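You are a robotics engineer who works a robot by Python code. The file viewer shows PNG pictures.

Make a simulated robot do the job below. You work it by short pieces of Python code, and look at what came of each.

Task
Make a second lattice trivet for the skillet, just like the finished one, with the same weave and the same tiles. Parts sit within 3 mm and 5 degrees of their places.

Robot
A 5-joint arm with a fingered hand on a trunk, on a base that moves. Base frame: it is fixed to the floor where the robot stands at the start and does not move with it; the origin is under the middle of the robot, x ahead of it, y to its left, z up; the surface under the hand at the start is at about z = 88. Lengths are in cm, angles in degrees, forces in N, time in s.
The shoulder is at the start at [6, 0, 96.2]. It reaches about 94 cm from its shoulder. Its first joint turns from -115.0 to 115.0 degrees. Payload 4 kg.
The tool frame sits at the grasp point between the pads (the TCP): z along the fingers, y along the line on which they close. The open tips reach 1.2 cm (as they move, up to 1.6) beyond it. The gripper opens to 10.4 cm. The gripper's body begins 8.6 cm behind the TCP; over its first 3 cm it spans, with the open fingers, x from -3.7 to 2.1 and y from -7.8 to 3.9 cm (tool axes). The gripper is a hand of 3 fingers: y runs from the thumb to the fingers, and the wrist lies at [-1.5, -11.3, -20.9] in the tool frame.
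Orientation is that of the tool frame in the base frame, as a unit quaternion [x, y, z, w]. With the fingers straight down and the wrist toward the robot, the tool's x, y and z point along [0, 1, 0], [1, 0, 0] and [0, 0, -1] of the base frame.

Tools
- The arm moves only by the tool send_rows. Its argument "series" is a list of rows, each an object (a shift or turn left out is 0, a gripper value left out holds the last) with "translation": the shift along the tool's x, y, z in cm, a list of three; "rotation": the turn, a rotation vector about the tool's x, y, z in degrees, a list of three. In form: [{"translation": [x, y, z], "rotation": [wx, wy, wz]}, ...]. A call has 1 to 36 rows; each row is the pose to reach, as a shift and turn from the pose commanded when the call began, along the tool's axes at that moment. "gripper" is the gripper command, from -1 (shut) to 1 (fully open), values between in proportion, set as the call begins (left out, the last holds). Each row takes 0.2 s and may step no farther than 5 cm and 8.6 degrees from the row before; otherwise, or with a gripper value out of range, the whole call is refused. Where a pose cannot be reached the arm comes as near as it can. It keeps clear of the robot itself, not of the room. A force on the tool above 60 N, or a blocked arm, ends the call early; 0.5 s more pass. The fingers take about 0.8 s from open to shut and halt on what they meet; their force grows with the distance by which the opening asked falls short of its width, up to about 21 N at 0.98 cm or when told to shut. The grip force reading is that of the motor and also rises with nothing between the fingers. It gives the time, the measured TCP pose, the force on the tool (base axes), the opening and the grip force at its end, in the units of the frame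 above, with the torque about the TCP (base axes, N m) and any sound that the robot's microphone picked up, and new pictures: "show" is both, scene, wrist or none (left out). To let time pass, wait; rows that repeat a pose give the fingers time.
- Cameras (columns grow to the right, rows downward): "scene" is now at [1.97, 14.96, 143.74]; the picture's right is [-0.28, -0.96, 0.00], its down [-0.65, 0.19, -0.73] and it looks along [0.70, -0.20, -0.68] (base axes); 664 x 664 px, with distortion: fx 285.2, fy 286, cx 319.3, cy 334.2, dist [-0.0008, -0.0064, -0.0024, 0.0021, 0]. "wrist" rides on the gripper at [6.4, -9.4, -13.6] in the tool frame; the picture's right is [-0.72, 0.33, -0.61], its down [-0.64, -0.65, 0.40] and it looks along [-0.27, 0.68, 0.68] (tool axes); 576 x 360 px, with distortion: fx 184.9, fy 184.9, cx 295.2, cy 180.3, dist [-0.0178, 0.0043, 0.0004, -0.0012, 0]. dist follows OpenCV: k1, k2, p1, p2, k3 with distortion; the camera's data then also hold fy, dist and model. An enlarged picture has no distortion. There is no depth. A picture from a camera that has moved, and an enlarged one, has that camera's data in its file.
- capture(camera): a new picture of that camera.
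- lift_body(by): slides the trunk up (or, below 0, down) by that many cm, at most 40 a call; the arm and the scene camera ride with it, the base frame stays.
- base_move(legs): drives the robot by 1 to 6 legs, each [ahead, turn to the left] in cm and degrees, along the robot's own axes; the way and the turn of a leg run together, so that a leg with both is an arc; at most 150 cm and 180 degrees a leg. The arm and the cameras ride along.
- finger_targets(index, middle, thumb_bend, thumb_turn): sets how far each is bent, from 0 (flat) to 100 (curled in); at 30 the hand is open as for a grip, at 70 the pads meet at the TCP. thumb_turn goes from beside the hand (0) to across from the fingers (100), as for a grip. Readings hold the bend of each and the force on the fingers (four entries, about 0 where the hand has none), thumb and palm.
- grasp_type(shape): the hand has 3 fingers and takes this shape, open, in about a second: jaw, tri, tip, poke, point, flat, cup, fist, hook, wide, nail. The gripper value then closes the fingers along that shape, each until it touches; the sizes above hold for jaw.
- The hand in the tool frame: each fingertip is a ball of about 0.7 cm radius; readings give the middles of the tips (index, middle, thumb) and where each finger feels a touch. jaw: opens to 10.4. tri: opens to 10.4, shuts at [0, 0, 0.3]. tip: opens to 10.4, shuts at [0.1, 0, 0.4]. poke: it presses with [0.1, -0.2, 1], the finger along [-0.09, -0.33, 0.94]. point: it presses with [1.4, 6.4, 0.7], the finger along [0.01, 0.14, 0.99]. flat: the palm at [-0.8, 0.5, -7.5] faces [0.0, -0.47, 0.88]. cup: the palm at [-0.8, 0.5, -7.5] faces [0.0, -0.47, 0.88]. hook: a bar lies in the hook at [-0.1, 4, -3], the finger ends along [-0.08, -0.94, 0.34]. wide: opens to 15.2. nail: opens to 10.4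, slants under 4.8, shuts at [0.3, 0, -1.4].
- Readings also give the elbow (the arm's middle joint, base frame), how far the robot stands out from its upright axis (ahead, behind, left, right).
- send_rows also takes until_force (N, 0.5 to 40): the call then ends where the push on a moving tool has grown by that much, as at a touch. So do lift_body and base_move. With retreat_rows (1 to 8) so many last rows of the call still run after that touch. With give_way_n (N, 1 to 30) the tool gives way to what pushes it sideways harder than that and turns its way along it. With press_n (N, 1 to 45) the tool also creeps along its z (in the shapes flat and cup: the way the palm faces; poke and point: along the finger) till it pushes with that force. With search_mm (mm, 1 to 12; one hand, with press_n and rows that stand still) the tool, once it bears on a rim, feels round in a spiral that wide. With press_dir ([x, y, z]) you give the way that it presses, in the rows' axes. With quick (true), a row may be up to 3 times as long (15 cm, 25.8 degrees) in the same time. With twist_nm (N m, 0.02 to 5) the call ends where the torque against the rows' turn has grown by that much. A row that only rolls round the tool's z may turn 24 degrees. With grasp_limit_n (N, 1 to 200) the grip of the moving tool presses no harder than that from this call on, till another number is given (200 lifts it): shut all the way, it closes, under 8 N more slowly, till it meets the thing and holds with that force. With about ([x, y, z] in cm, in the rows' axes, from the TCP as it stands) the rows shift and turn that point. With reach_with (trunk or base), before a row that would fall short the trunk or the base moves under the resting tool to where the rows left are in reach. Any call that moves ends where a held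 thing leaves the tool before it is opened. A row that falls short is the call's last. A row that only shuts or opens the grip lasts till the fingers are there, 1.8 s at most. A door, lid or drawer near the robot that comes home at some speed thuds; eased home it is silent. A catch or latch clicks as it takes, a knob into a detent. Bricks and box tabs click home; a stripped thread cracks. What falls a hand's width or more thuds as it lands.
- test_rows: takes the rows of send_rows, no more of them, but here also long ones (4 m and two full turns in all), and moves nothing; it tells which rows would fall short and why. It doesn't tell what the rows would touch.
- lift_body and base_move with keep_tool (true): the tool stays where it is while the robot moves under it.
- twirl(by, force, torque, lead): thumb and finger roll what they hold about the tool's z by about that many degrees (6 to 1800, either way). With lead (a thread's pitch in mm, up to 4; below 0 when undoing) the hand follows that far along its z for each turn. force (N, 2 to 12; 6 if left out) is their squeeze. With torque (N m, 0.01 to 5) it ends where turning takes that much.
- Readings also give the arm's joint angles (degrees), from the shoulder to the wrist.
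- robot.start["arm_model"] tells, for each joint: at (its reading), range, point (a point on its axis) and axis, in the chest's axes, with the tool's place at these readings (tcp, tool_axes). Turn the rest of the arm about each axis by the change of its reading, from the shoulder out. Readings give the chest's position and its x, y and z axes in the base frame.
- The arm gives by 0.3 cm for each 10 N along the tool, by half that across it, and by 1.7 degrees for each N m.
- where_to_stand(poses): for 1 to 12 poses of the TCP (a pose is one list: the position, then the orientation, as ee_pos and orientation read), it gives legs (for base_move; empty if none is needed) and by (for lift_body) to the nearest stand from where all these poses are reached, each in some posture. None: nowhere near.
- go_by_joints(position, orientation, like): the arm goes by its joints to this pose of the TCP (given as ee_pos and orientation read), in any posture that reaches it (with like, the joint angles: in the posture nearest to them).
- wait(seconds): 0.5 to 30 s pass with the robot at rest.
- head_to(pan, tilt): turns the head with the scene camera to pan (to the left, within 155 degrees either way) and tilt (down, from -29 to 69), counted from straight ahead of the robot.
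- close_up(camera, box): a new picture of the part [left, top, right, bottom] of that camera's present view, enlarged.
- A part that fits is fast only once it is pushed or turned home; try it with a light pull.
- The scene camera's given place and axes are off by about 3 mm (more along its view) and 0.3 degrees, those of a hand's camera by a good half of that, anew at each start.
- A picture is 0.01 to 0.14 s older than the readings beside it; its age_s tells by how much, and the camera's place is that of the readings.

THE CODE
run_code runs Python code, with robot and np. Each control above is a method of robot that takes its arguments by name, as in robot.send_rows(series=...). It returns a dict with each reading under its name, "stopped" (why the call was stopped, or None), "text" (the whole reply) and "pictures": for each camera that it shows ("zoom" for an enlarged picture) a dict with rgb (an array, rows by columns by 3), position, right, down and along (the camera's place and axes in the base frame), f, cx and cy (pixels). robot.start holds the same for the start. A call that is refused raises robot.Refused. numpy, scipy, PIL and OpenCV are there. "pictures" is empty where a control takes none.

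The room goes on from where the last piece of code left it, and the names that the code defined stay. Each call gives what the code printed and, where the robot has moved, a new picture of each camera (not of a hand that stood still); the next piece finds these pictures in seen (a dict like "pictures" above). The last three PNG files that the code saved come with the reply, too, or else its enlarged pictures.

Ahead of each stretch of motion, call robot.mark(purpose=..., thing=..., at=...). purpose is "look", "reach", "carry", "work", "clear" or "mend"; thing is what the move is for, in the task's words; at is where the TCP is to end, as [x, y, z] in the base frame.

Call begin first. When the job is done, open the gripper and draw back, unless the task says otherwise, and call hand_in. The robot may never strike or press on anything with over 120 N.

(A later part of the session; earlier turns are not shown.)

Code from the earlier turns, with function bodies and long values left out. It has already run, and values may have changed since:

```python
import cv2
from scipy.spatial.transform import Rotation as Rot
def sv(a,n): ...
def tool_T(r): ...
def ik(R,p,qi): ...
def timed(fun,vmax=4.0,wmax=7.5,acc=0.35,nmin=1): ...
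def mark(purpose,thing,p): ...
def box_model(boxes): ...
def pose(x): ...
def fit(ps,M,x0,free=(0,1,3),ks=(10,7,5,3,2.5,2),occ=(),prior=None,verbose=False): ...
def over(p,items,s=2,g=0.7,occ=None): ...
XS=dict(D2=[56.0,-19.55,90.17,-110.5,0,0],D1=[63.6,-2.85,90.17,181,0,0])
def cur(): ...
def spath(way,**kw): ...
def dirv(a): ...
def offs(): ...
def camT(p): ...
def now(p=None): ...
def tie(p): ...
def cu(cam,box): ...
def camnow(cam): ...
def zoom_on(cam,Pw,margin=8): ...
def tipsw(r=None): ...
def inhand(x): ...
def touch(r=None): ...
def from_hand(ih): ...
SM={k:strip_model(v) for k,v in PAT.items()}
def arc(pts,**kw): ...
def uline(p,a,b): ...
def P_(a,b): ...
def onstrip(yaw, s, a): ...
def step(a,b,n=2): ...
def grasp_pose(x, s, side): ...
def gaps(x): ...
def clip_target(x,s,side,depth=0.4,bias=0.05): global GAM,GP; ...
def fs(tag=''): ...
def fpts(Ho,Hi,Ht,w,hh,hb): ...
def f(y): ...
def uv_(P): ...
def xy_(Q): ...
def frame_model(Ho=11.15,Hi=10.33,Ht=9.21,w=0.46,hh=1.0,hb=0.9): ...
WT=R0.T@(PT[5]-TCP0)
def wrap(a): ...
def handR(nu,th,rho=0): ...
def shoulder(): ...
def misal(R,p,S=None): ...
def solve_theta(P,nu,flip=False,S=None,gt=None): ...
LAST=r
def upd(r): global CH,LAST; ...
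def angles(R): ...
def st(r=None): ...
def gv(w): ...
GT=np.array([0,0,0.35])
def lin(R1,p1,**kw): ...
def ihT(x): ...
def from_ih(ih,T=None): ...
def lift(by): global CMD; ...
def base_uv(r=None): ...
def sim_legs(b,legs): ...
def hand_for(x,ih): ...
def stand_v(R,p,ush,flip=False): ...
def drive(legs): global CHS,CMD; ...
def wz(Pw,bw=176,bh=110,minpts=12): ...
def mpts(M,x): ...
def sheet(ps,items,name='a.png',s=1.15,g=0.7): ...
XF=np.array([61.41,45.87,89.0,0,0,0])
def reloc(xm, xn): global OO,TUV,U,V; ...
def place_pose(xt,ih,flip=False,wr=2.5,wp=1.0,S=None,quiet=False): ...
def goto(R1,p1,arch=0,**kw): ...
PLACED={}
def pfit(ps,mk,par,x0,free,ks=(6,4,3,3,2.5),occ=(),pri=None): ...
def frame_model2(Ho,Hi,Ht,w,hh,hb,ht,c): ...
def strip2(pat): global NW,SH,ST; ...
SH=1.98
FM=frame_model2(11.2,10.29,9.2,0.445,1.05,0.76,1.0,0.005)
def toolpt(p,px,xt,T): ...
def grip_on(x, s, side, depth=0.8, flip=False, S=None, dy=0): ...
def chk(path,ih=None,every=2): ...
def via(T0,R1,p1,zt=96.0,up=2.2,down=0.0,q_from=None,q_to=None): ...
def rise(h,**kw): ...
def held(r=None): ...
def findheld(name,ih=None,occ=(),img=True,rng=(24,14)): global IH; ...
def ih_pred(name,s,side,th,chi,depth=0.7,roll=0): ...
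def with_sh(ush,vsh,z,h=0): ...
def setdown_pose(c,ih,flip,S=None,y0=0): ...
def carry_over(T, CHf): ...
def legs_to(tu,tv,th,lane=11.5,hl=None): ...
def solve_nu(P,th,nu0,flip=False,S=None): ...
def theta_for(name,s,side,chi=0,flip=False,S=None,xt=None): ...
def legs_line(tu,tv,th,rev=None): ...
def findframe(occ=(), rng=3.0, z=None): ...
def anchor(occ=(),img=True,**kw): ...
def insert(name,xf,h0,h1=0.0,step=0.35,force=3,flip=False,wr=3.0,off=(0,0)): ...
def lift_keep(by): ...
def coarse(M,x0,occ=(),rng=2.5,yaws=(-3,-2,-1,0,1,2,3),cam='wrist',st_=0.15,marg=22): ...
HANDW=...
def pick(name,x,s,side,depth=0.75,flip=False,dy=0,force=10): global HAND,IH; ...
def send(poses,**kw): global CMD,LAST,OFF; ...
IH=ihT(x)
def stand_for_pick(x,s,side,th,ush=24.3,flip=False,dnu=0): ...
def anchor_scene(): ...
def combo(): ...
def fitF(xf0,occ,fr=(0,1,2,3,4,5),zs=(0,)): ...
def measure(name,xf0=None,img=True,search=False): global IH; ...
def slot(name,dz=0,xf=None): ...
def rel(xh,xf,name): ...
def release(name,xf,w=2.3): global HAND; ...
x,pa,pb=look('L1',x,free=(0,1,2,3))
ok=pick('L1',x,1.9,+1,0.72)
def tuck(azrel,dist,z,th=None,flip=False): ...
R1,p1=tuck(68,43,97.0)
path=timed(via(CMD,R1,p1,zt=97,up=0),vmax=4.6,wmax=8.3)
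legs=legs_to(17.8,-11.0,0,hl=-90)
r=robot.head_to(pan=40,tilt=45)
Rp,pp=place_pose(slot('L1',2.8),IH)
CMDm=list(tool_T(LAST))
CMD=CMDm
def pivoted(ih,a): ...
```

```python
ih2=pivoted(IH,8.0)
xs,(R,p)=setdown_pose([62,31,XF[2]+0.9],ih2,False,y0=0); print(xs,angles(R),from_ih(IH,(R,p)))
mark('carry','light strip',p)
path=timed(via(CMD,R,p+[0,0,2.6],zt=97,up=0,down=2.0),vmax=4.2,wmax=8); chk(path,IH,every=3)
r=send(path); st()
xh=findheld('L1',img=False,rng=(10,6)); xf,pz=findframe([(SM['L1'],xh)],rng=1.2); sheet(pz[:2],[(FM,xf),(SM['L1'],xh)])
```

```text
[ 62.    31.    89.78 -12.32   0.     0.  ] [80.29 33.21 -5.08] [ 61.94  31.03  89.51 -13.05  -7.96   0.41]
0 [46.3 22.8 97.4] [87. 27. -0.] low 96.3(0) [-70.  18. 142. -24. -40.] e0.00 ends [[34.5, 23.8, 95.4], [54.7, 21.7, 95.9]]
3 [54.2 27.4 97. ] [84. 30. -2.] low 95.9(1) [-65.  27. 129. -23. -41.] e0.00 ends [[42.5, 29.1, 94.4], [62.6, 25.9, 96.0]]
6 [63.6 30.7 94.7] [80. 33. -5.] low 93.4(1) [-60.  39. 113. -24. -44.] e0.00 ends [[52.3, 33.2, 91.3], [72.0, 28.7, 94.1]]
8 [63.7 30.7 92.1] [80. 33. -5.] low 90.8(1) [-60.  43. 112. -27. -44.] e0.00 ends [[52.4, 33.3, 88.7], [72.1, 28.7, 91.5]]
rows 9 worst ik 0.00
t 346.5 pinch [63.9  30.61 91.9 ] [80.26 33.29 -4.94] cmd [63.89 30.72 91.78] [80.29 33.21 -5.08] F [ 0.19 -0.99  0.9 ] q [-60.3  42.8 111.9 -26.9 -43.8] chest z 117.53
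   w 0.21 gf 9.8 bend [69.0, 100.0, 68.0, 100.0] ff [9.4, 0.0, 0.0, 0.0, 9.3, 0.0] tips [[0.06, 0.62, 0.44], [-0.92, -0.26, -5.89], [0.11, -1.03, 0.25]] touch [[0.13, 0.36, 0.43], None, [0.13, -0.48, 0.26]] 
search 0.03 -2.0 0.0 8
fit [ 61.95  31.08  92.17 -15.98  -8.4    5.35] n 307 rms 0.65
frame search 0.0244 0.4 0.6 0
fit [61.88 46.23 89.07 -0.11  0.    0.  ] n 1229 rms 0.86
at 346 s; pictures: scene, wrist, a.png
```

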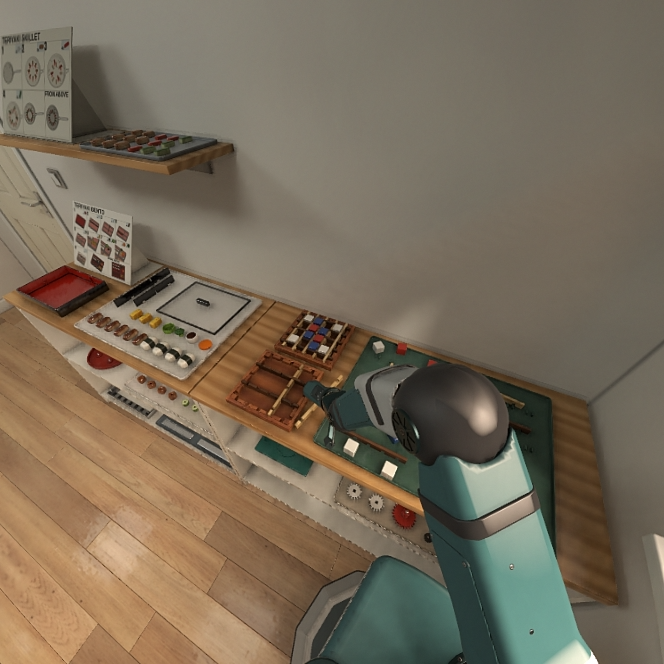

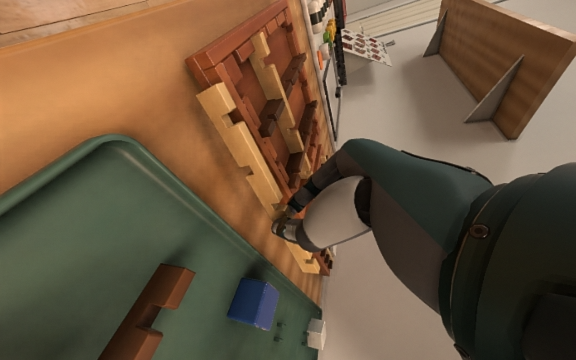

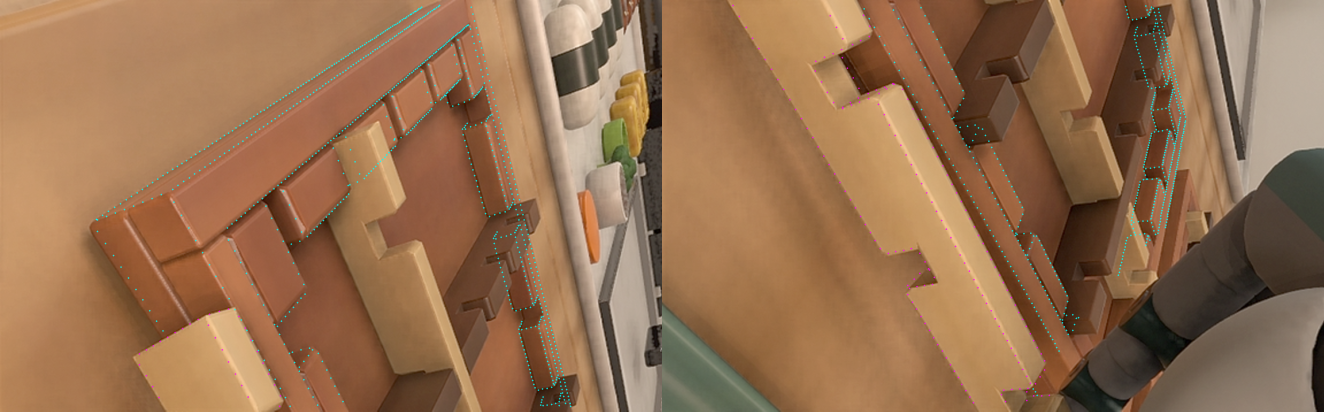

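```python
reloc(xf,XF); XF[2]=xf[2]; print(uv_(shoulder()),from_ih(IH))
for a in(0,8,9,10,11,12):
    R,p=hand_for(slot('L1'),pivoted(IH,a)); print(a,angles(R),'misfit %.1f'%misal(R,p))
pz=wz(mpts(FM,XF)); xa,pf=pfit(pz[:1],frame_model2,[11.2,10.29,9.2,0.445,1.05,1.2,1.0,0.005],XF,(0,1,2,3),occ=[(SM['L1'],from_ih(IH))]+[(SM[n],slot(n)) for n in PLACED])
```

```text
[ 20.74 -12.94 117.54] [ 61.51  30.73  92.17 -15.87  -8.4    5.35]
0 [95.43 24.31 -0.62] misfit 10.7
8 [95.43 32.31 -0.62] misfit 2.1
9 [95.43 33.31 -0.62] misfit 1.1
10 [95.43 34.31 -0.62] misfit 0.1
11 [95.43 35.31 -0.62] misfit -0.8
12 [95.43 36.31 -0.62] misfit -1.7
pose [61.41 45.88 89.05 -0.01  0.    0.  ] par [11.141, 10.31, 9.237, 0.457, 1.106, 1.254, 1.002, -0.035] rms 0.68
at 346 s; pictures: 639_zoom.png, 640_zoom.png
```

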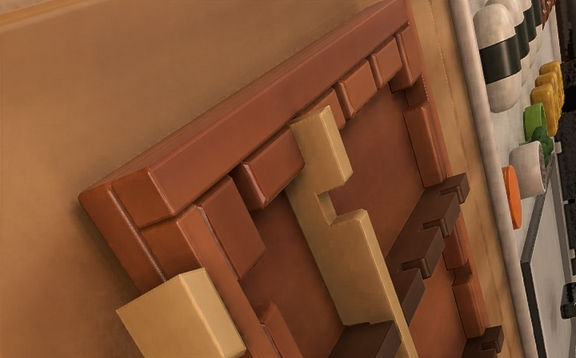

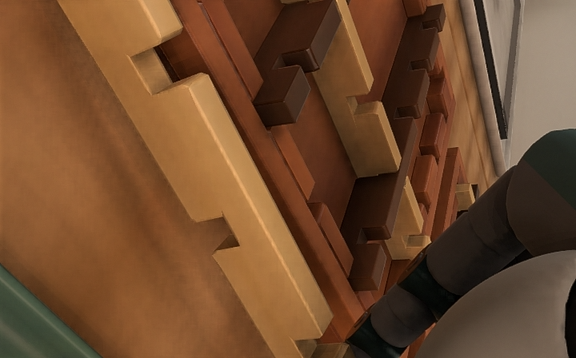

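```python
FM=frame_model2(11.17,10.3,9.21,0.45,1.06,1.22,1.0,0.0); FM['step']=0.2
ih2=pivoted(IH,9.7)
xs,(R,p)=setdown_pose([61.6,30.5,XF[2]-1.25+SH],ih2,False,y0=-10); print(xs,angles(R),from_ih(IH,(R,p)))
rows=[(R,p+[0,0,dz]) for dz in(2.2,1.7,1.2,0.8,0.45,0.2,0.0,-0.12)]
r=send(rows,until_force=3); st()
xh=findheld('L1',ih2,rng=(12,8))
R,p=hand_for(slot('L1'),IH); print(angles(R),'misfit %.1f'%misal(R,p))
```

```text
[ 61.6   30.5   89.8  -12.22   0.     0.  ] [83.21 34.01 -0.62] [ 61.51  30.51  89.47 -12.41  -9.65   0.94]
STOPPED stopped in row 8: the force on the tool changed by as much as was asked; the commanded pos
t 348.7 pinch [63.44 30.32 89.21] [83.14 33.95 -0.69] cmd [63.47 30.22 89.09] [83.21 34.01 -0.62] F [ 0.29 -0.96  0.9 ] q [-60.5  46.3 109.3 -24.6 -47.6] chest z 117.53
   w 0.19 gf 10.3 bend [69.0, 100.0, 68.0, 100.0] ff [9.2, 0.1, 0.1, 0.1, 9.7, 0.1] tips [[0.06, 0.62, 0.44], [-0.92, -0.26, -5.89], [0.11, -1.03, 0.25]] touch [[0.1, 0.32, 0.44], None, [0.09, -0.46, 0.3]] 
search 0.0287 1.0 1.0 8
fit [ 61.66  30.52  89.8  -12.39  -0.27  -0.16] n 314 rms 0.67
[95.6  33.75 -0.81] misfit 1.0
at 349 s; pictures: scene, wrist, a.png, b.png
```

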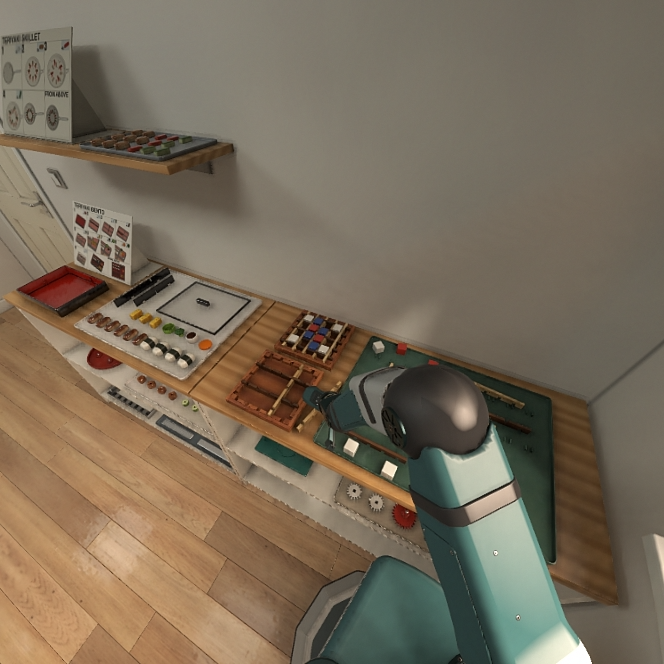

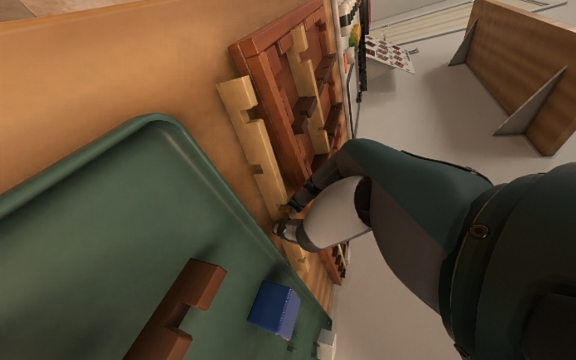

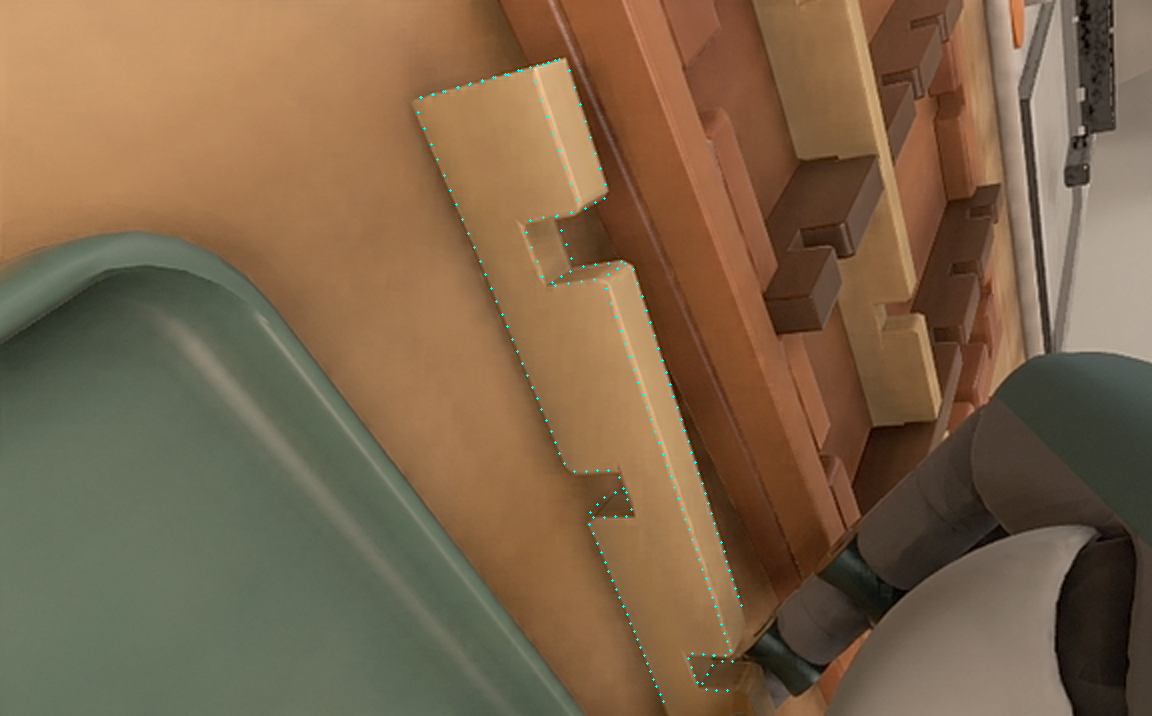

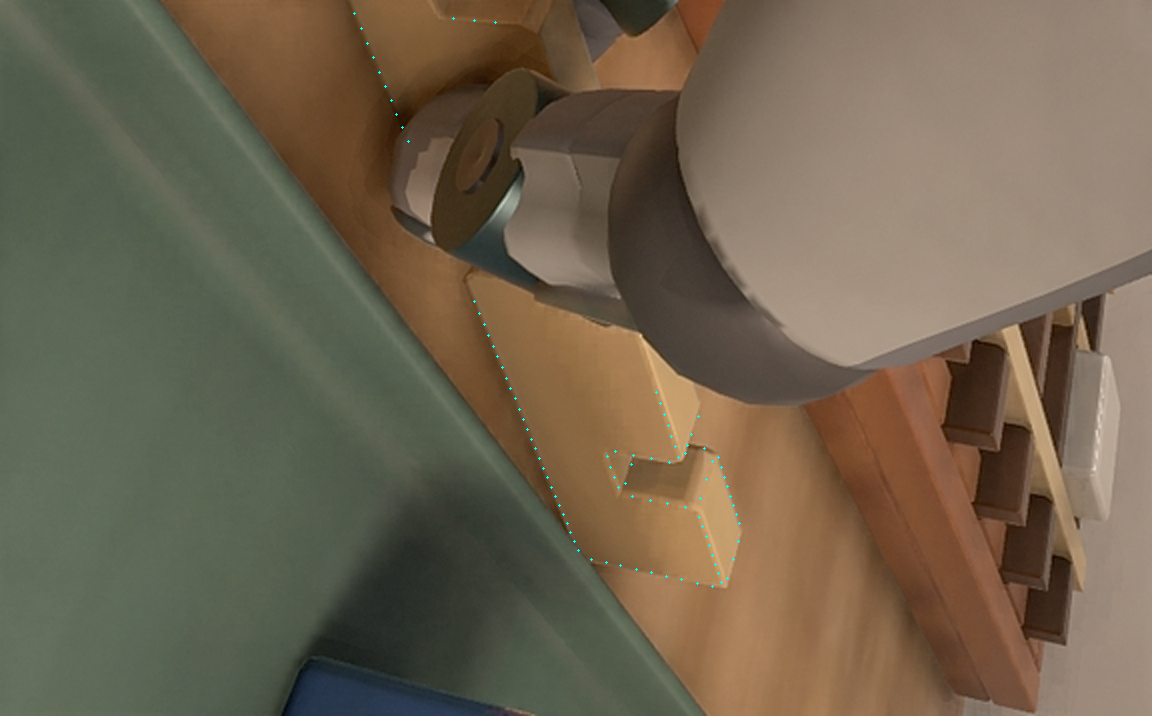

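```python
Rp,pp=place_pose(slot('L1',2.6),IH); print(angles(Rp),ik(Rp,pp-[0,0,2.6],LAST['joint angles']))
mark('carry','light strip',pp-[0,0,2.6])
path=timed(via(CMD,Rp,pp,zt=95.5,up=4.3,down=1.0),vmax=3.5,wmax=8); chk(path,IH,every=2)
r=send(path); st()
xh,xf,d=measure('L1',search=True)
```

```text
misfit 0.97 -> pitch, roll [-0.29 -1.11]
[95.6  33.94  0.32] (array([-72.42,  68.37,   0.  ,  57.37,   0.  ,   6.02, -48.45]), np.float64(0.00017178506776260877))
0 [63.3 30.2 89.9] [83. 34. -1.] low 88.9(1) [-60.  46. 110. -24. -48.] e0.00 ends [[51.7, 32.7, 88.3], [71.6, 28.3, 88.4]]
2 [63.4 30.7 94.4] [83. 34. -1.] low 93.3(1) [-61.  40. 110. -19. -48.] e0.00 ends [[51.8, 33.1, 92.7], [71.8, 28.8, 92.8]]
4 [64.6 37.  95.5] [86. 34. -0.] low 94.4(1) [-64.  44.  98. -11. -48.] e0.00 ends [[53.0, 38.8, 93.9], [73.1, 35.6, 94.0]]
6 [65.  43.7 95.5] [90. 34. -0.] low 94.4(0) [-67.  51.  84.  -3. -48.] e0.00 ends [[53.2, 44.8, 93.9], [73.5, 42.8, 94.0]]
8 [64.1 50.4 95.5] [93. 34.  0.] low 94.4(0) [-70.  59.  68.   5. -48.] e0.00 ends [[52.3, 50.7, 93.9], [72.7, 50.0, 94.0]]
10 [63.  54.  93.8] [96. 34.  0.] low 92.7(0) [-72.  65.  59.   8. -48.] e0.00 ends [[51.2, 53.9, 92.2], [71.6, 53.9, 92.3]]
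11 [63.  54.  93.2] [96. 34.  0.] low 92.1(0) [-72.  65.  59.   8. -48.] e0.00 ends [[51.2, 53.9, 91.6], [71.6, 53.9, 91.7]]
rows 12 worst ik 0.00
t 351.4 pinch [63.26 53.98 93.26] [95.53 33.93  0.43] cmd [63.23 53.98 92.94] [95.6  33.94  0.33] F [ 0.13  1.29 -0.5 ] q [-72.4  65.3  58.2   8.3 -48.5] chest z 117.53
   w 0.19 gf 10.6 bend [69.0, 100.0, 68.0, 100.0] ff [9.1, 0.0, 0.0, 0.0, 9.2, 0.0] tips [[0.06, 0.62, 0.44], [-0.92, -0.26, -5.89], [0.11, -1.03, 0.25]] touch [[0.09, 0.44, 0.31], None, [0.12, -0.45, 0.32]] 
search 0.0245 6.0 -3.5 8
fit [61.32 53.85 93.36  2.33 -7.82 -2.91] n 303 rms 0.73
fit [61.32 53.85 93.36  2.34 -7.82 -2.95] n 303 rms 0.73
fit [61.39 45.83 88.86  0.14  0.18  0.11] n 1104 rms 0.81
vs slot (along, across, up): start [ 0.25 -0.42  1.15] mid [ 0.15 -0.04  2.51] end [0.05 0.33 3.88] roll -3.0
at 351 s; pictures: scene, wrist, a.png
```

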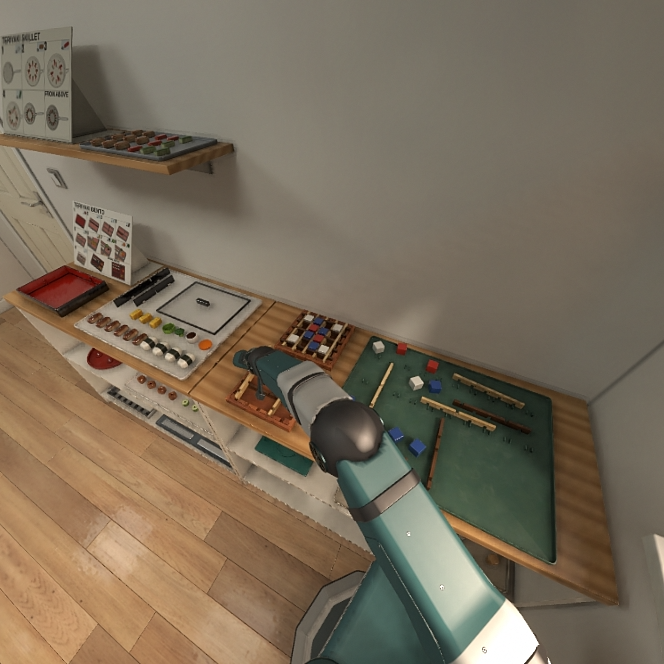

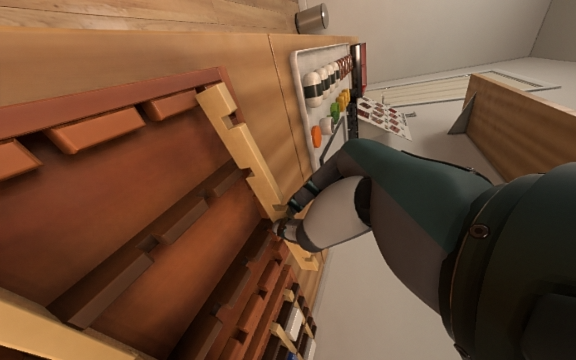

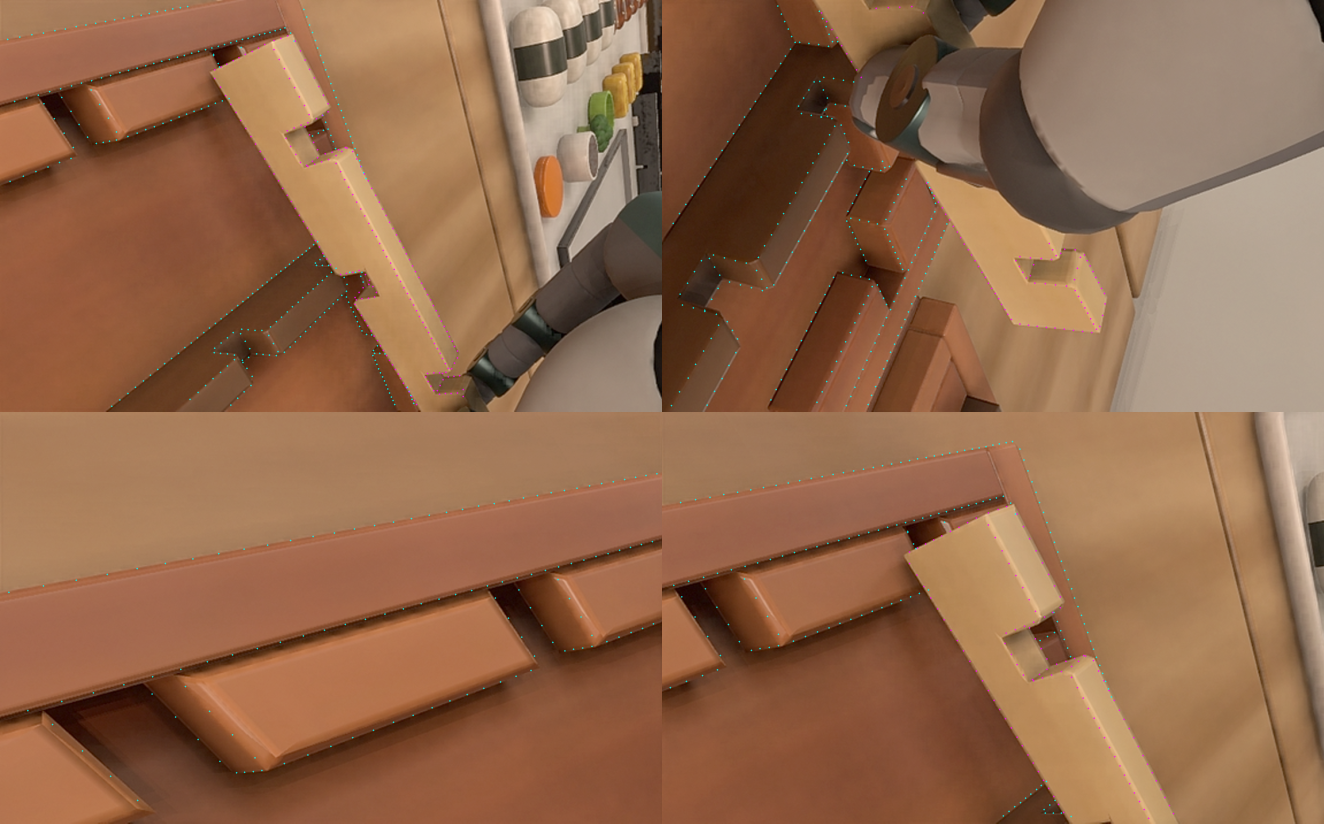

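```python
ihL=pivoted(IH,7.9)
Rp,pp=place_pose(slot('L1',0,xf),ihL,wr=3.0); print(angles(Rp),angles(CMD[0]),uv_(pp)-uv_(CMD[1]))
rel(from_ih(IH,(Rp,pp+[0,0,2.8])),xf,'L1'); rel(from_ih(ihL,(Rp,pp)),xf,'L1')
Xs=pose(slot('L1',0,xf))[0][:,0]
rows=[(Rp,pp+[0,0,2.85]-0.05*Xs),(Rp,pp+[0,0,2.85]-0.05*Xs),(Rp,pp+[0,0,2.5]-0.1*Xs),(Rp,pp+[0,0,2.15]-0.12*Xs)]
r=send(rows,until_force=3); st()
xh,xf,d=measure('L1',xf)
```

```text
misfit -0.47 -> pitch, roll [0.12 0.63]
[93.4  33.94 -3.83] [95.6  33.94  0.33] [-0.02 -0.09 -2.76]
vs slot (along, across, up): start [0.21 0.12 1.23] mid [0.12 0.03 2.56] end [ 0.03 -0.06  3.88] roll 1.2
vs slot (along, across, up): start [ 0.   -0.    0.02] mid [-0. -0.  0.] end [-0.   -0.   -0.02] roll 0.7
t 352.5 pinch [63.12 53.94 92.41] [93.37 33.68 -3.57] cmd [63.09 53.91 92.33] [93.4  33.94 -3.83] F [-0.72  0.31  0.2 ] q [-72.3  64.8  62.1   1.8 -45.2] chest z 117.53
   w 0.19 gf 9.4 bend [69.0, 100.0, 68.0, 100.0] ff [9.2, 0.0, 0.1, 0.0, 9.1, 0.0] tips [[0.06, 0.62, 0.44], [-0.92, -0.26, -5.89], [0.11, -1.03, 0.25]] touch [[0.15, 0.33, 0.44], None, [0.1, -0.59, 0.32]] 
fit [61.18 53.83 92.75 -0.49 -7.66  1.15] n 295 rms 0.72
fit [61.4  45.87 88.95  0.16 -0.04  0.24] n 1034 rms 0.84
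vs slot (along, across, up): start [0.09 0.1  0.5 ] mid [ 0.01 -0.01  1.8 ] end [-0.08 -0.11  3.1 ] roll 1.1
at 353 s; pictures: scene, wrist, a.png
```

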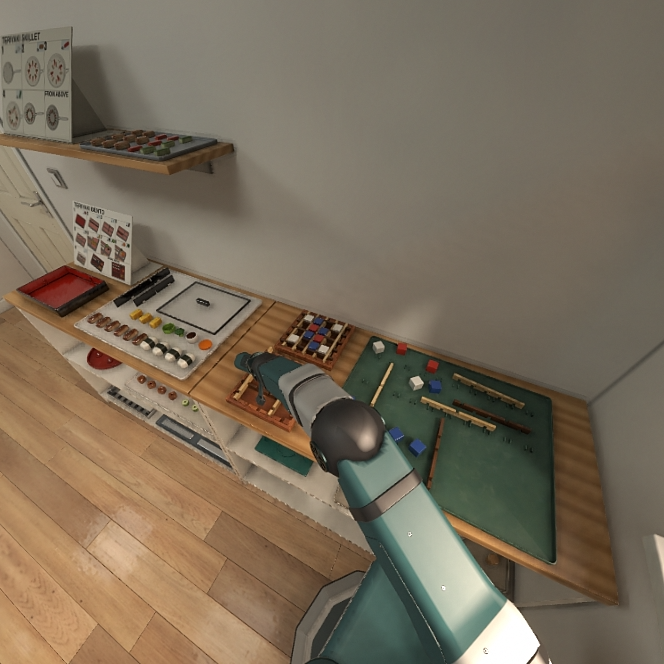

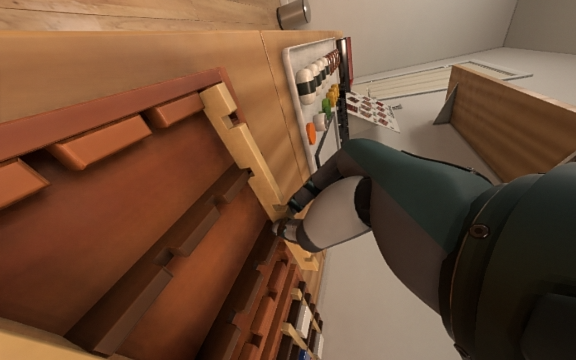

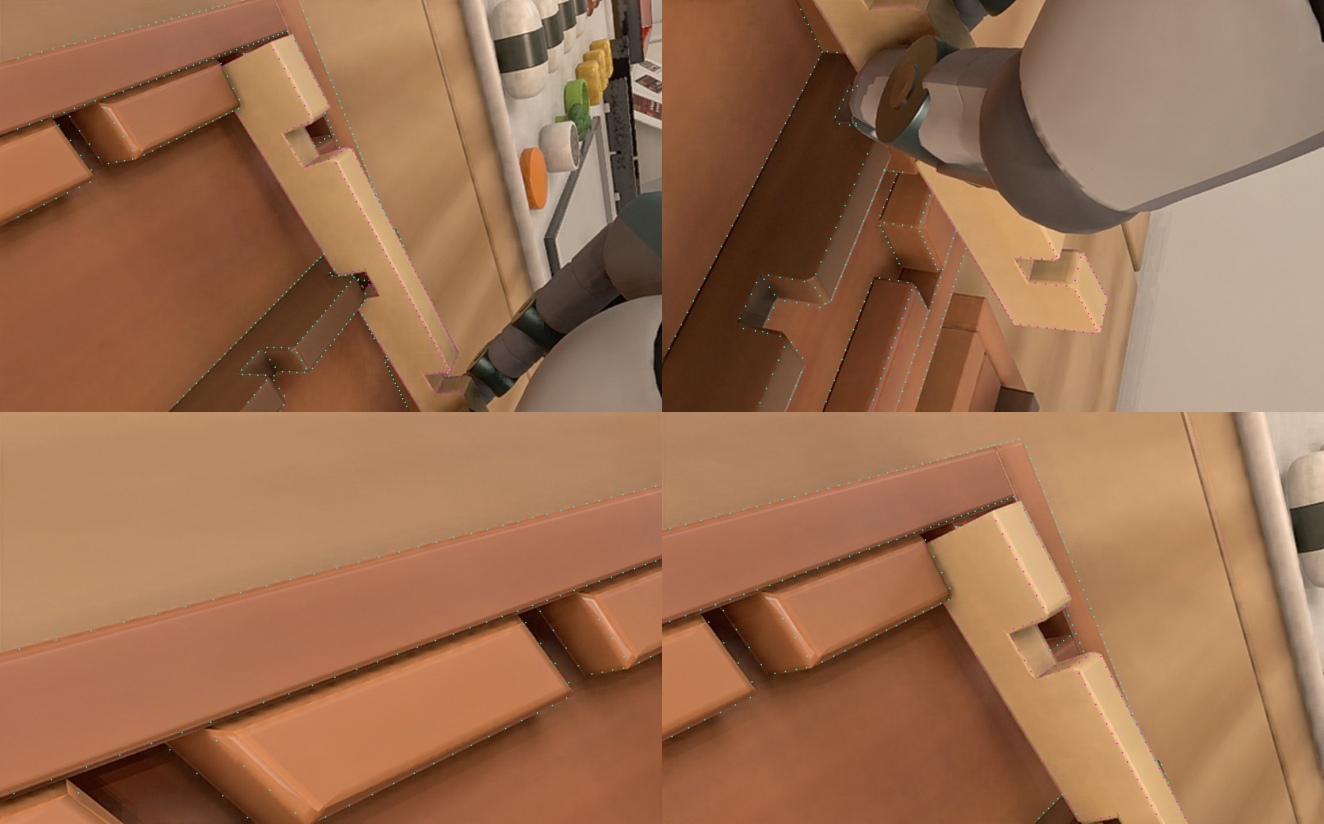

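```python
Rs=pose(slot('L1',0,xf))[0]; p0=CMD[1].copy()+0.03*Rs[:,1]; H=2.06
rows=[(CMD[0],p0+[0,0,h-H]+a*Xs) for h,a in[(1.7,0),(1.35,0.02),(1.05,0.05),(0.75,0.08),(0.5,0.1),(0.25,0.11),(0.05,0.12)]]
r=send(rows,until_force=3); st()
IH=pivoted(IH,7.5*min(1,(p0[2]-CMD[1][2]-0.45)/1.55))
xh,xf,d=measure('L1',xf,search=True)
```

```text
STOPPED stopped in row 6: the force on the tool changed by as much as was asked; the commanded pos
t 354.2 pinch [63.18 53.88 91.12] [93.37 33.68 -3.57] cmd [63.18 53.94 91.02] [93.4  33.94 -3.83] F [-0.52 -0.36  0.  ] q [-72.2  66.6  61.1   1.1 -45.2] chest z 117.53
   w 0.19 gf 9.7 bend [68.0, 100.0, 68.0, 100.0] ff [9.7, 0.0, 0.1, 0.1, 9.5, 0.0] tips [[0.06, 0.62, 0.44], [-0.92, -0.26, -5.89], [0.04, -1.03, 0.3]] touch [[0.12, 0.24, 0.4], None, [0.02, -0.49, 0.31]] 
search 0.0306 0.0 -0.5 0
fit [61.32 53.85 91.61 -0.41 -3.76 -0.1 ] n 271 rms 0.63
fit [61.32 53.86 91.6  -0.45 -3.8  -0.17] n 269 rms 0.63
fit [61.39 45.83 89.02  0.07 -0.05  0.21] n 905 rms 0.79
vs slot (along, across, up): start [ 0.06  0.11 -0.07] mid [0.04 0.03 0.57] end [ 0.01 -0.06  1.21] roll -0.2
at 354 s; pictures: scene, wrist, a.png
```

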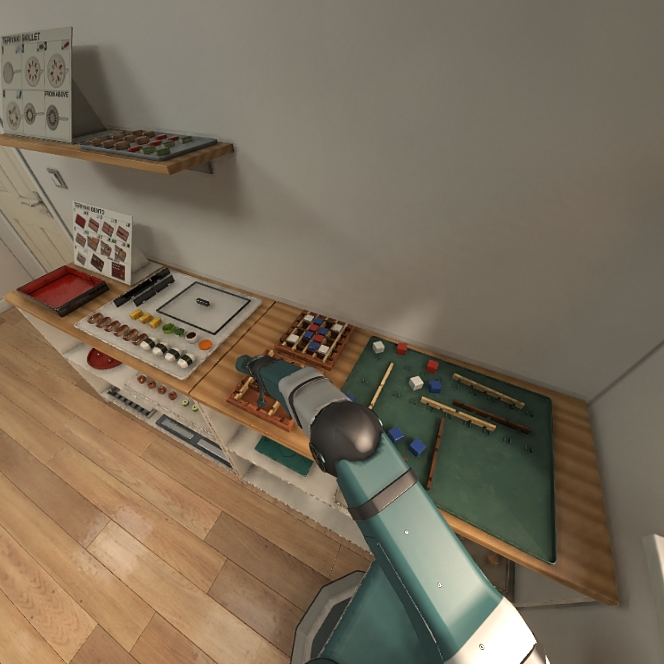

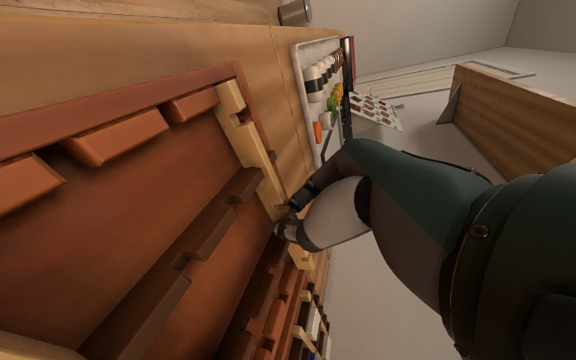

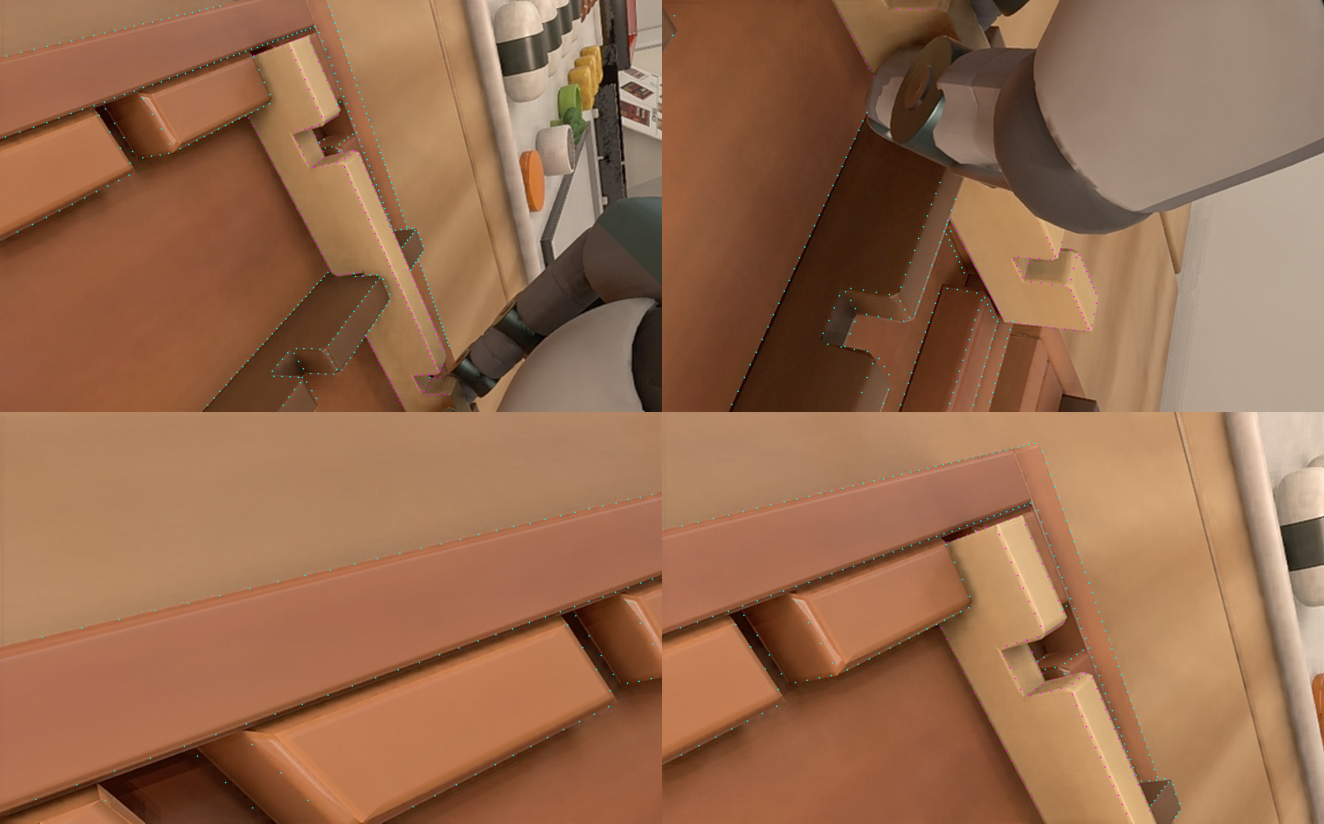

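```python
ok=release('L1',xf,2.0); print(ok)
```

```text
t 355.7 pinch [63.18 53.89 91.15] [93.37 33.68 -3.57] cmd [63.18 53.94 91.02] [93.4  33.94 -3.83] F [ 0.05 -0.04  0.1 ] q [-72.2  66.5  61.1   1.  -45.2] chest z 117.53
   w 2.17 gf 0.1 bend [61.0, 94.0, 62.0, 100.0] ff [0.0, 0.0, 0.0, 0.1, 0.0, 0.0] tips [[0.04, 1.89, 0.37], [-0.97, -0.51, -4.88], [-0.01, -1.81, 0.3]] touch None 
fit [61.42 53.86 90.98 -0.11 -0.34  1.8 ] n 158 rms 0.64
fit [61.39 45.82 89.    0.08 -0.02  0.21] n 890 rms 0.80
vs slot (along, across, up): start [ 0.05  0.12 -0.08] mid [ 0.05  0.09 -0.03] end [0.05 0.05 0.02] roll 1.8
True
at 356 s; pictures: scene, wrist, a.png
```

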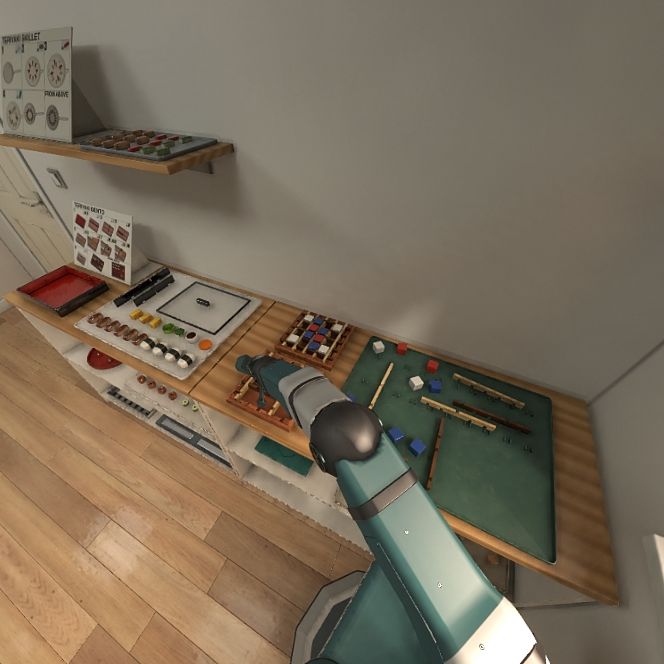

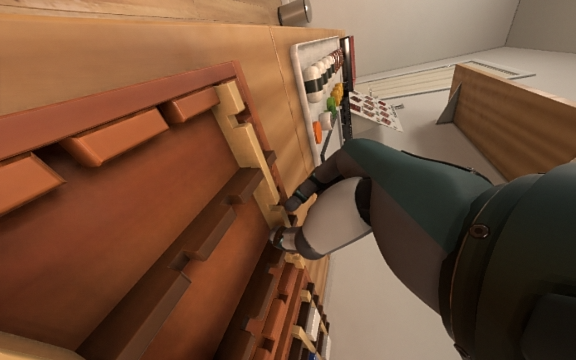

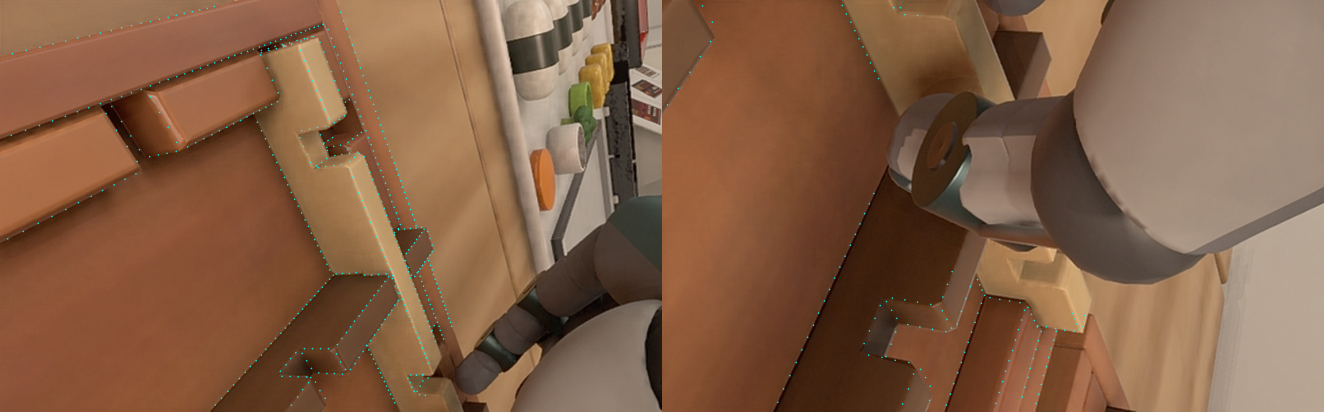

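```python
CS,CHh=2.86,2.7
CM=box_model([([-CS/2,-CS/2,-CHh],[CS/2,CS/2,0])]); CM['step']=0.15
C0={'W1':(91,22.3),'W2':(82.3,6.6),'W3':(53.3,17.2),'W4':(52.3,6.3),'R1':(94,14.6),'R2':(91.3,3.2),'B1':(66.3,23.3),'B2':(62.2,7.6),'B3':(61.3,1.5),'B4':(83.5,1.1)}
xsF,pS=coarse(FM,XF*[1,1,0,1,1,1]+[0,0,89.2,0,0,0],occ=[(SM[n],slot(n)) for n in PLACED],rng=1.0,cam='scene',st_=0.2,marg=10,yaws=(0,)) if False else (None,None)
XC={}; ims=[]
for n,c in C0.items():
    x,p=coarse(CM,[c[0]-0.4,c[1]-0.4,91.05,0,0,0],rng=1.5,yaws=range(-45,45,5),cam='scene',st_=0.15,marg=14)
    x=fit([p],CM,x*[1,1,0,1,0,0]+[0,0,91.05,0,0,0],free=(0,1,3),ks=(12,8,5,4))
    XC[n]=x; ims.append(cv2.resize(over(p,[(CM,x)]),(330,330),interpolation=cv2.INTER_AREA))
for n in XC: print(n,XC[n])
x,p=coarse(SM['D1'],XS['D1']+[-0.4,-0.4,0.2,0,0,0],cam='scene',marg=10,rng=1.2); print(XS['D1'])
sv(np.vstack([np.hstack(ims[0:5]),np.hstack(ims[5:10])]),'a.png')
```

```text
coarse 0.0333 0.3 -0.0 -45
fit [ 89.43  21.62  92.58 -45.1    0.     0.  ] n 159 rms 0.63
coarse 0.0326 -0.6 0.15 40
fit [79.78  6.48 93.02 41.93  0.    0.  ] n 159 rms 1.13
coarse 0.0048 -1.2 0.75 15
fit [51.27 17.39 92.11 18.41  0.    0.  ] n 160 rms 0.38
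coarse 0.0155 0.9 -1.5 -30
fit [ 52.46   4.46  91.84 -30.4    0.     0.  ] n 159 rms 0.54
coarse 0.0387 0.15 0.15 10
fit [93.67 14.38 91.08  9.41  0.    0.  ] n 160 rms 0.69
coarse 0.0337 -0.6 0.3 -5
fit [85.75  3.57 95.85 -4.16  0.    0.  ] n 163 rms 0.62
coarse 0.0114 -0.15 -0.0 0
fit [64.65 22.7  92.81 -3.57  0.    0.  ] n 159 rms 0.44
coarse 0.0338 -0.3 0.15 -40
fit [ 61.27   7.42  91.5  -38.29   0.     0.  ] n 159 rms 0.82
coarse 0.0356 -0.15 0.3 -30
fit [ 59.91   1.59  92.58 -28.85   0.     0.  ] n 159 rms 1.08
coarse 0.0341 -0.6 0.15 20
fit [80.97  1.05 92.99 19.68  0.    0.  ] n 159 rms 0.99
W1 [ 89.44  21.62  91.05 -47.55   0.     0.  ]
W2 [79.85  6.48 91.05 38.36  0.    0.  ]
W3 [51.48 17.32 91.05 14.    0.    0.  ]
W4 [ 52.63   4.36  91.05 -31.55   0.     0.  ]
R1 [93.69 14.39 91.05  9.43  0.    0.  ]
R2 [85.45  3.53 91.05 -5.49  0.    0.  ]
B1 [ 64.44  22.89  91.05 -20.42   0.     0.  ]
B2 [ 61.52   7.4   91.05 -38.27   0.     0.  ]
B3 [ 60.36   1.5   91.05 -27.68   0.     0.  ]
B4 [80.62  1.11 91.05 19.6   0.    0.  ]
coarse 0.0386 -0.0 -0.0 0
fit [ 62.22  -3.4   90.01 180.06   0.     0.  ] n 400 rms 0.94
[ 62.54  -3.    90.13 180.16   0.     0.  ]
at 356 s; pictures: a.png
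```

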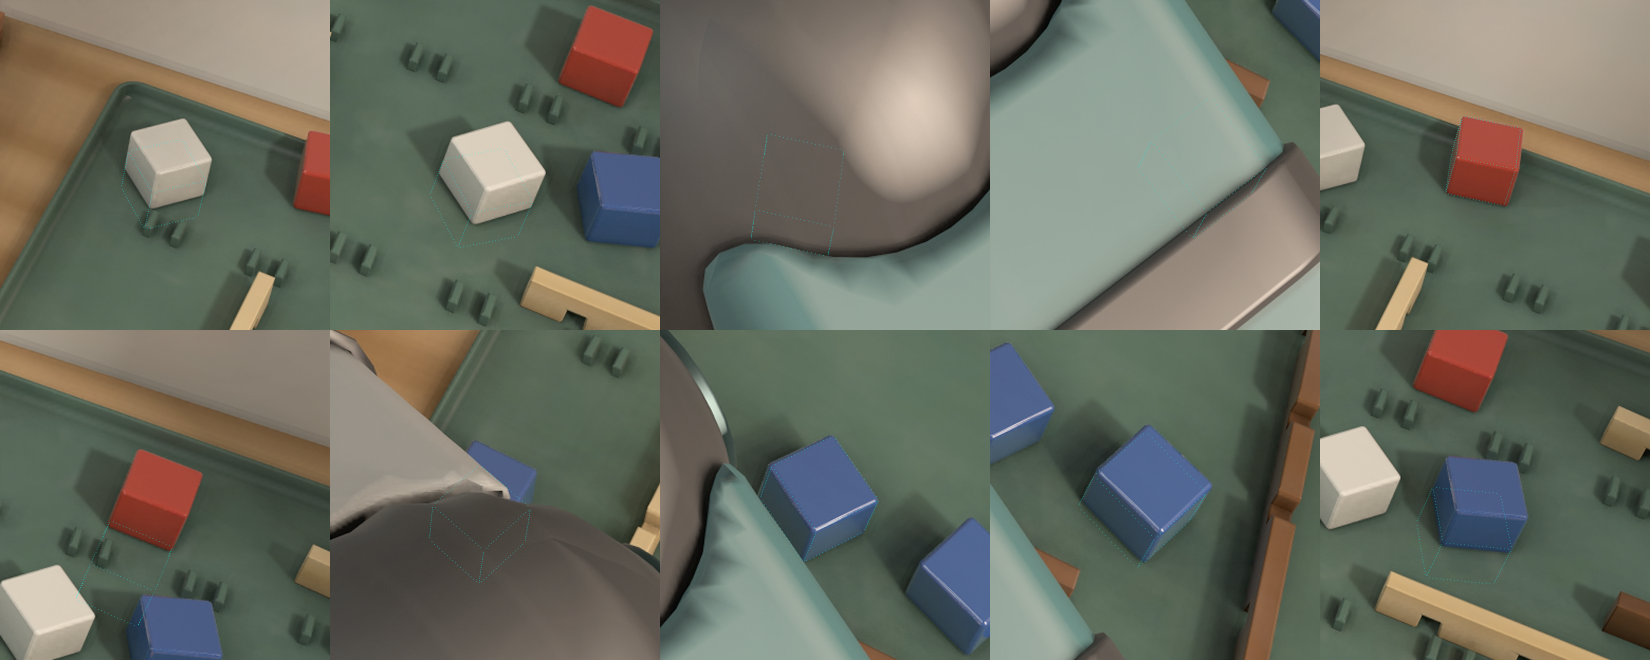

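```python
for vsh in(56,62,66,69,72,76,80):
    S=xy_([24.3,vsh,112]); o=[]
    for n,s_,side in(('D1',-2,1),('L3',3.5,1),('L3',-2,1)):
        try:
            th,R,p=grip_on(XS[n],s_,side,0.65,S=S); o.append('%s s%g th %.0f w %.0f'%(n,s_,th,np.linalg.norm((p+R@WT-S)[:2])))
        except Exception as e: o.append(n+' none')
    o.append('D1 place th %.0f'%theta_for('D1',-2,1,0,S=S)); print(vsh,o)
S=xy_([21,-12.5,117]); print('L3 place from the right',[round(theta_for('L3',s_,1,0,S=S),1) for s_ in(-3.5,-2,2)])
S=xy_([24,-10,117]); print('L3 place from the right',[round(theta_for('L3',s_,1,0,S=S),1) for s_ in(-3.5,-2,2)],'L5',[round(theta_for('L5',s_,1,0,S=S),1) for s_ in(-2,2)])
import os,glob; print(sorted(glob.glob('*'))[-8:])
```

```text
56 ['D1 s-2 th -27 w 56', 'L3 s3.5 th -61 w 40', 'L3 none', 'D1 place th 12']
62 ['D1 s-2 th -25 w 61', 'L3 s3.5 th -50 w 46', 'L3 s-2 th -59 w 48', 'D1 place th 20']
66 ['D1 s-2 th -23 w 65', 'L3 s3.5 th -45 w 49', 'L3 s-2 th -52 w 52', 'D1 place th 26']
69 ['D1 s-2 th -22 w 68', 'L3 s3.5 th -42 w 52', 'L3 s-2 th -49 w 55', 'D1 place th 30']
72 ['D1 s-2 th -21 w 71', 'L3 s3.5 th -40 w 55', 'L3 s-2 th -45 w 58', 'D1 place th 34']
76 ['D1 s-2 th -20 w 75', 'L3 s3.5 th -37 w 59', 'L3 s-2 th -42 w 61', 'D1 place th 41']
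80 ['D1 s-2 th -19 w 78', 'L3 s3.5 th -34 w 62', 'L3 s-2 th -39 w 65', 'D1 place th 48']
L3 place from the right [27.2, 28.3, 31.5]
L3 place from the right [26.0, 27.2, 30.4] L5 [31.7, 35.6]
['a.png', 'b.png', 'c.png', 'now.json', 'pics', 'printed.txt']
at 356 s; pictures: none, as the robot has not moved
```

```python
R1,p1=tuck(62,46,97.0,th=5)
path=timed(via(CMD,R1,p1,zt=97,up=3.0),vmax=4.6,wmax=8.3); chk(path,every=4)
r=send(path)
mark('reach','dark strip',xy_([64.5,-3,89.8]))
r=robot.grasp_type(shape='jaw'); upd(r); HAND=HANDW
legs=legs_to(17.7,62.0,0,hl=-90); print(legs)
r=drive(legs); st()
r=robot.head_to(pan=-25,tilt=45); upd(r)
def coarse2(M,x0,cam='scene',free=(0,1,3),**kw):
    global fit
    f0=fit
    fit=lambda ps,M_,x_,free=None,_fr=free,**k: f0(ps,M_,x_,free=_fr,**k)
    try: return coarse(M,x0,cam=cam,**kw)
    finally: fit=f0
x,p=coarse2(SM['D1'],XS['D1']+[0,0,0.2,0,0,0],marg=10,rng=2.4,st_=0.2); sv(over(p,[(SM['D1'],x)]),'a.png')
```

```text
0 [63. 54. 92.] [93. 34. -4.] low 90.9(1) [-72.  66.  62.   1. -45.] e0.00 
4 [61.5 43.1 97. ] [79. 22. -4.] low 95.8(1) [-68.  46.  89.  -1. -31.] e0.00 
8 [54.6 27.1 97. ] [60.  9. -2.] low 95.9(1) [-63.  27. 122.  -8. -14.] e0.00 
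11 [51.2 21.6 97.3] [54.  5. -0.] low 96.2(0) [-61.  20. 133. -10.  -8.] e0.00 
rows 12 worst ik 0.00
[[-5.85, -76.39], [-75.36, 0.0], [9.74, 90.0]]
drive stopped in leg 1: the robot was blocked (the scanner: something stands in an arm's way); the commanded pose is now the measured one 367.7 [9.59, -10.29, -107.2] [ 11.52  -7.38 -90.56] 
t 367.7 pinch [ 51.93 -35.46  97.21] [-22.76   5.44   0.03] cmd [ 51.86 -35.37  97.16] [-23.15   5.    -0.  ] F [1.14 1.07 0.4 ] q [-60.7  19.8 132.7  -9.9  -8.9] chest z 117.69
   w 9.56 gf 0.2 bend [32.0, 29.0, 36.0, 98.0] ff [0.0, 1.9, 0.1, 0.0, 0.1, 0.0] tips [[0.63, 5.48, 0.45], [-1.23, 5.94, 0.38], [0.1, -5.94, 0.1]] touch [None, [-1.8, 5.79, -4.69], None] 
coarse nan -2.4 -2.4 -3
Traceback (most recent call last):
  File "code117", line 16, in coarse
    return fit([p],M,x0+[du,dv,0,ya,0,0],free=(0,1,2,3),ks=(5,4,3,3),occ=occ,verbose=True),p
           ~~~^^^^^^^^^^^^^^^^^^^^^^^^^^^^^^^^^^^^^^^^^^^^^^^^^^^^^^^^^^^^^^^^^^^^^^^^^^^^
  File "code150", line 12, in <lambda>
    fit=lambda ps,M_,x_,free=None,_fr=free,**k: f0(ps,M_,x_,free=_fr,**k)
                                                ~~^^^^^^^^^^^^^^^^^^^^^^^
  File "code17", line 81, in fit
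    s=least_squares(f,x[free],loss='soft_l1',f_scale=0.7); x[free]=s.x
  File "code17", line 80, in f
    return np.concatenate(res)
           ~~~~~~~~~~~~~~^^^^^
ValueError: need at least one array to concatenate
at 370 s; pictures: scene, wrist, 715_zoom.png
```

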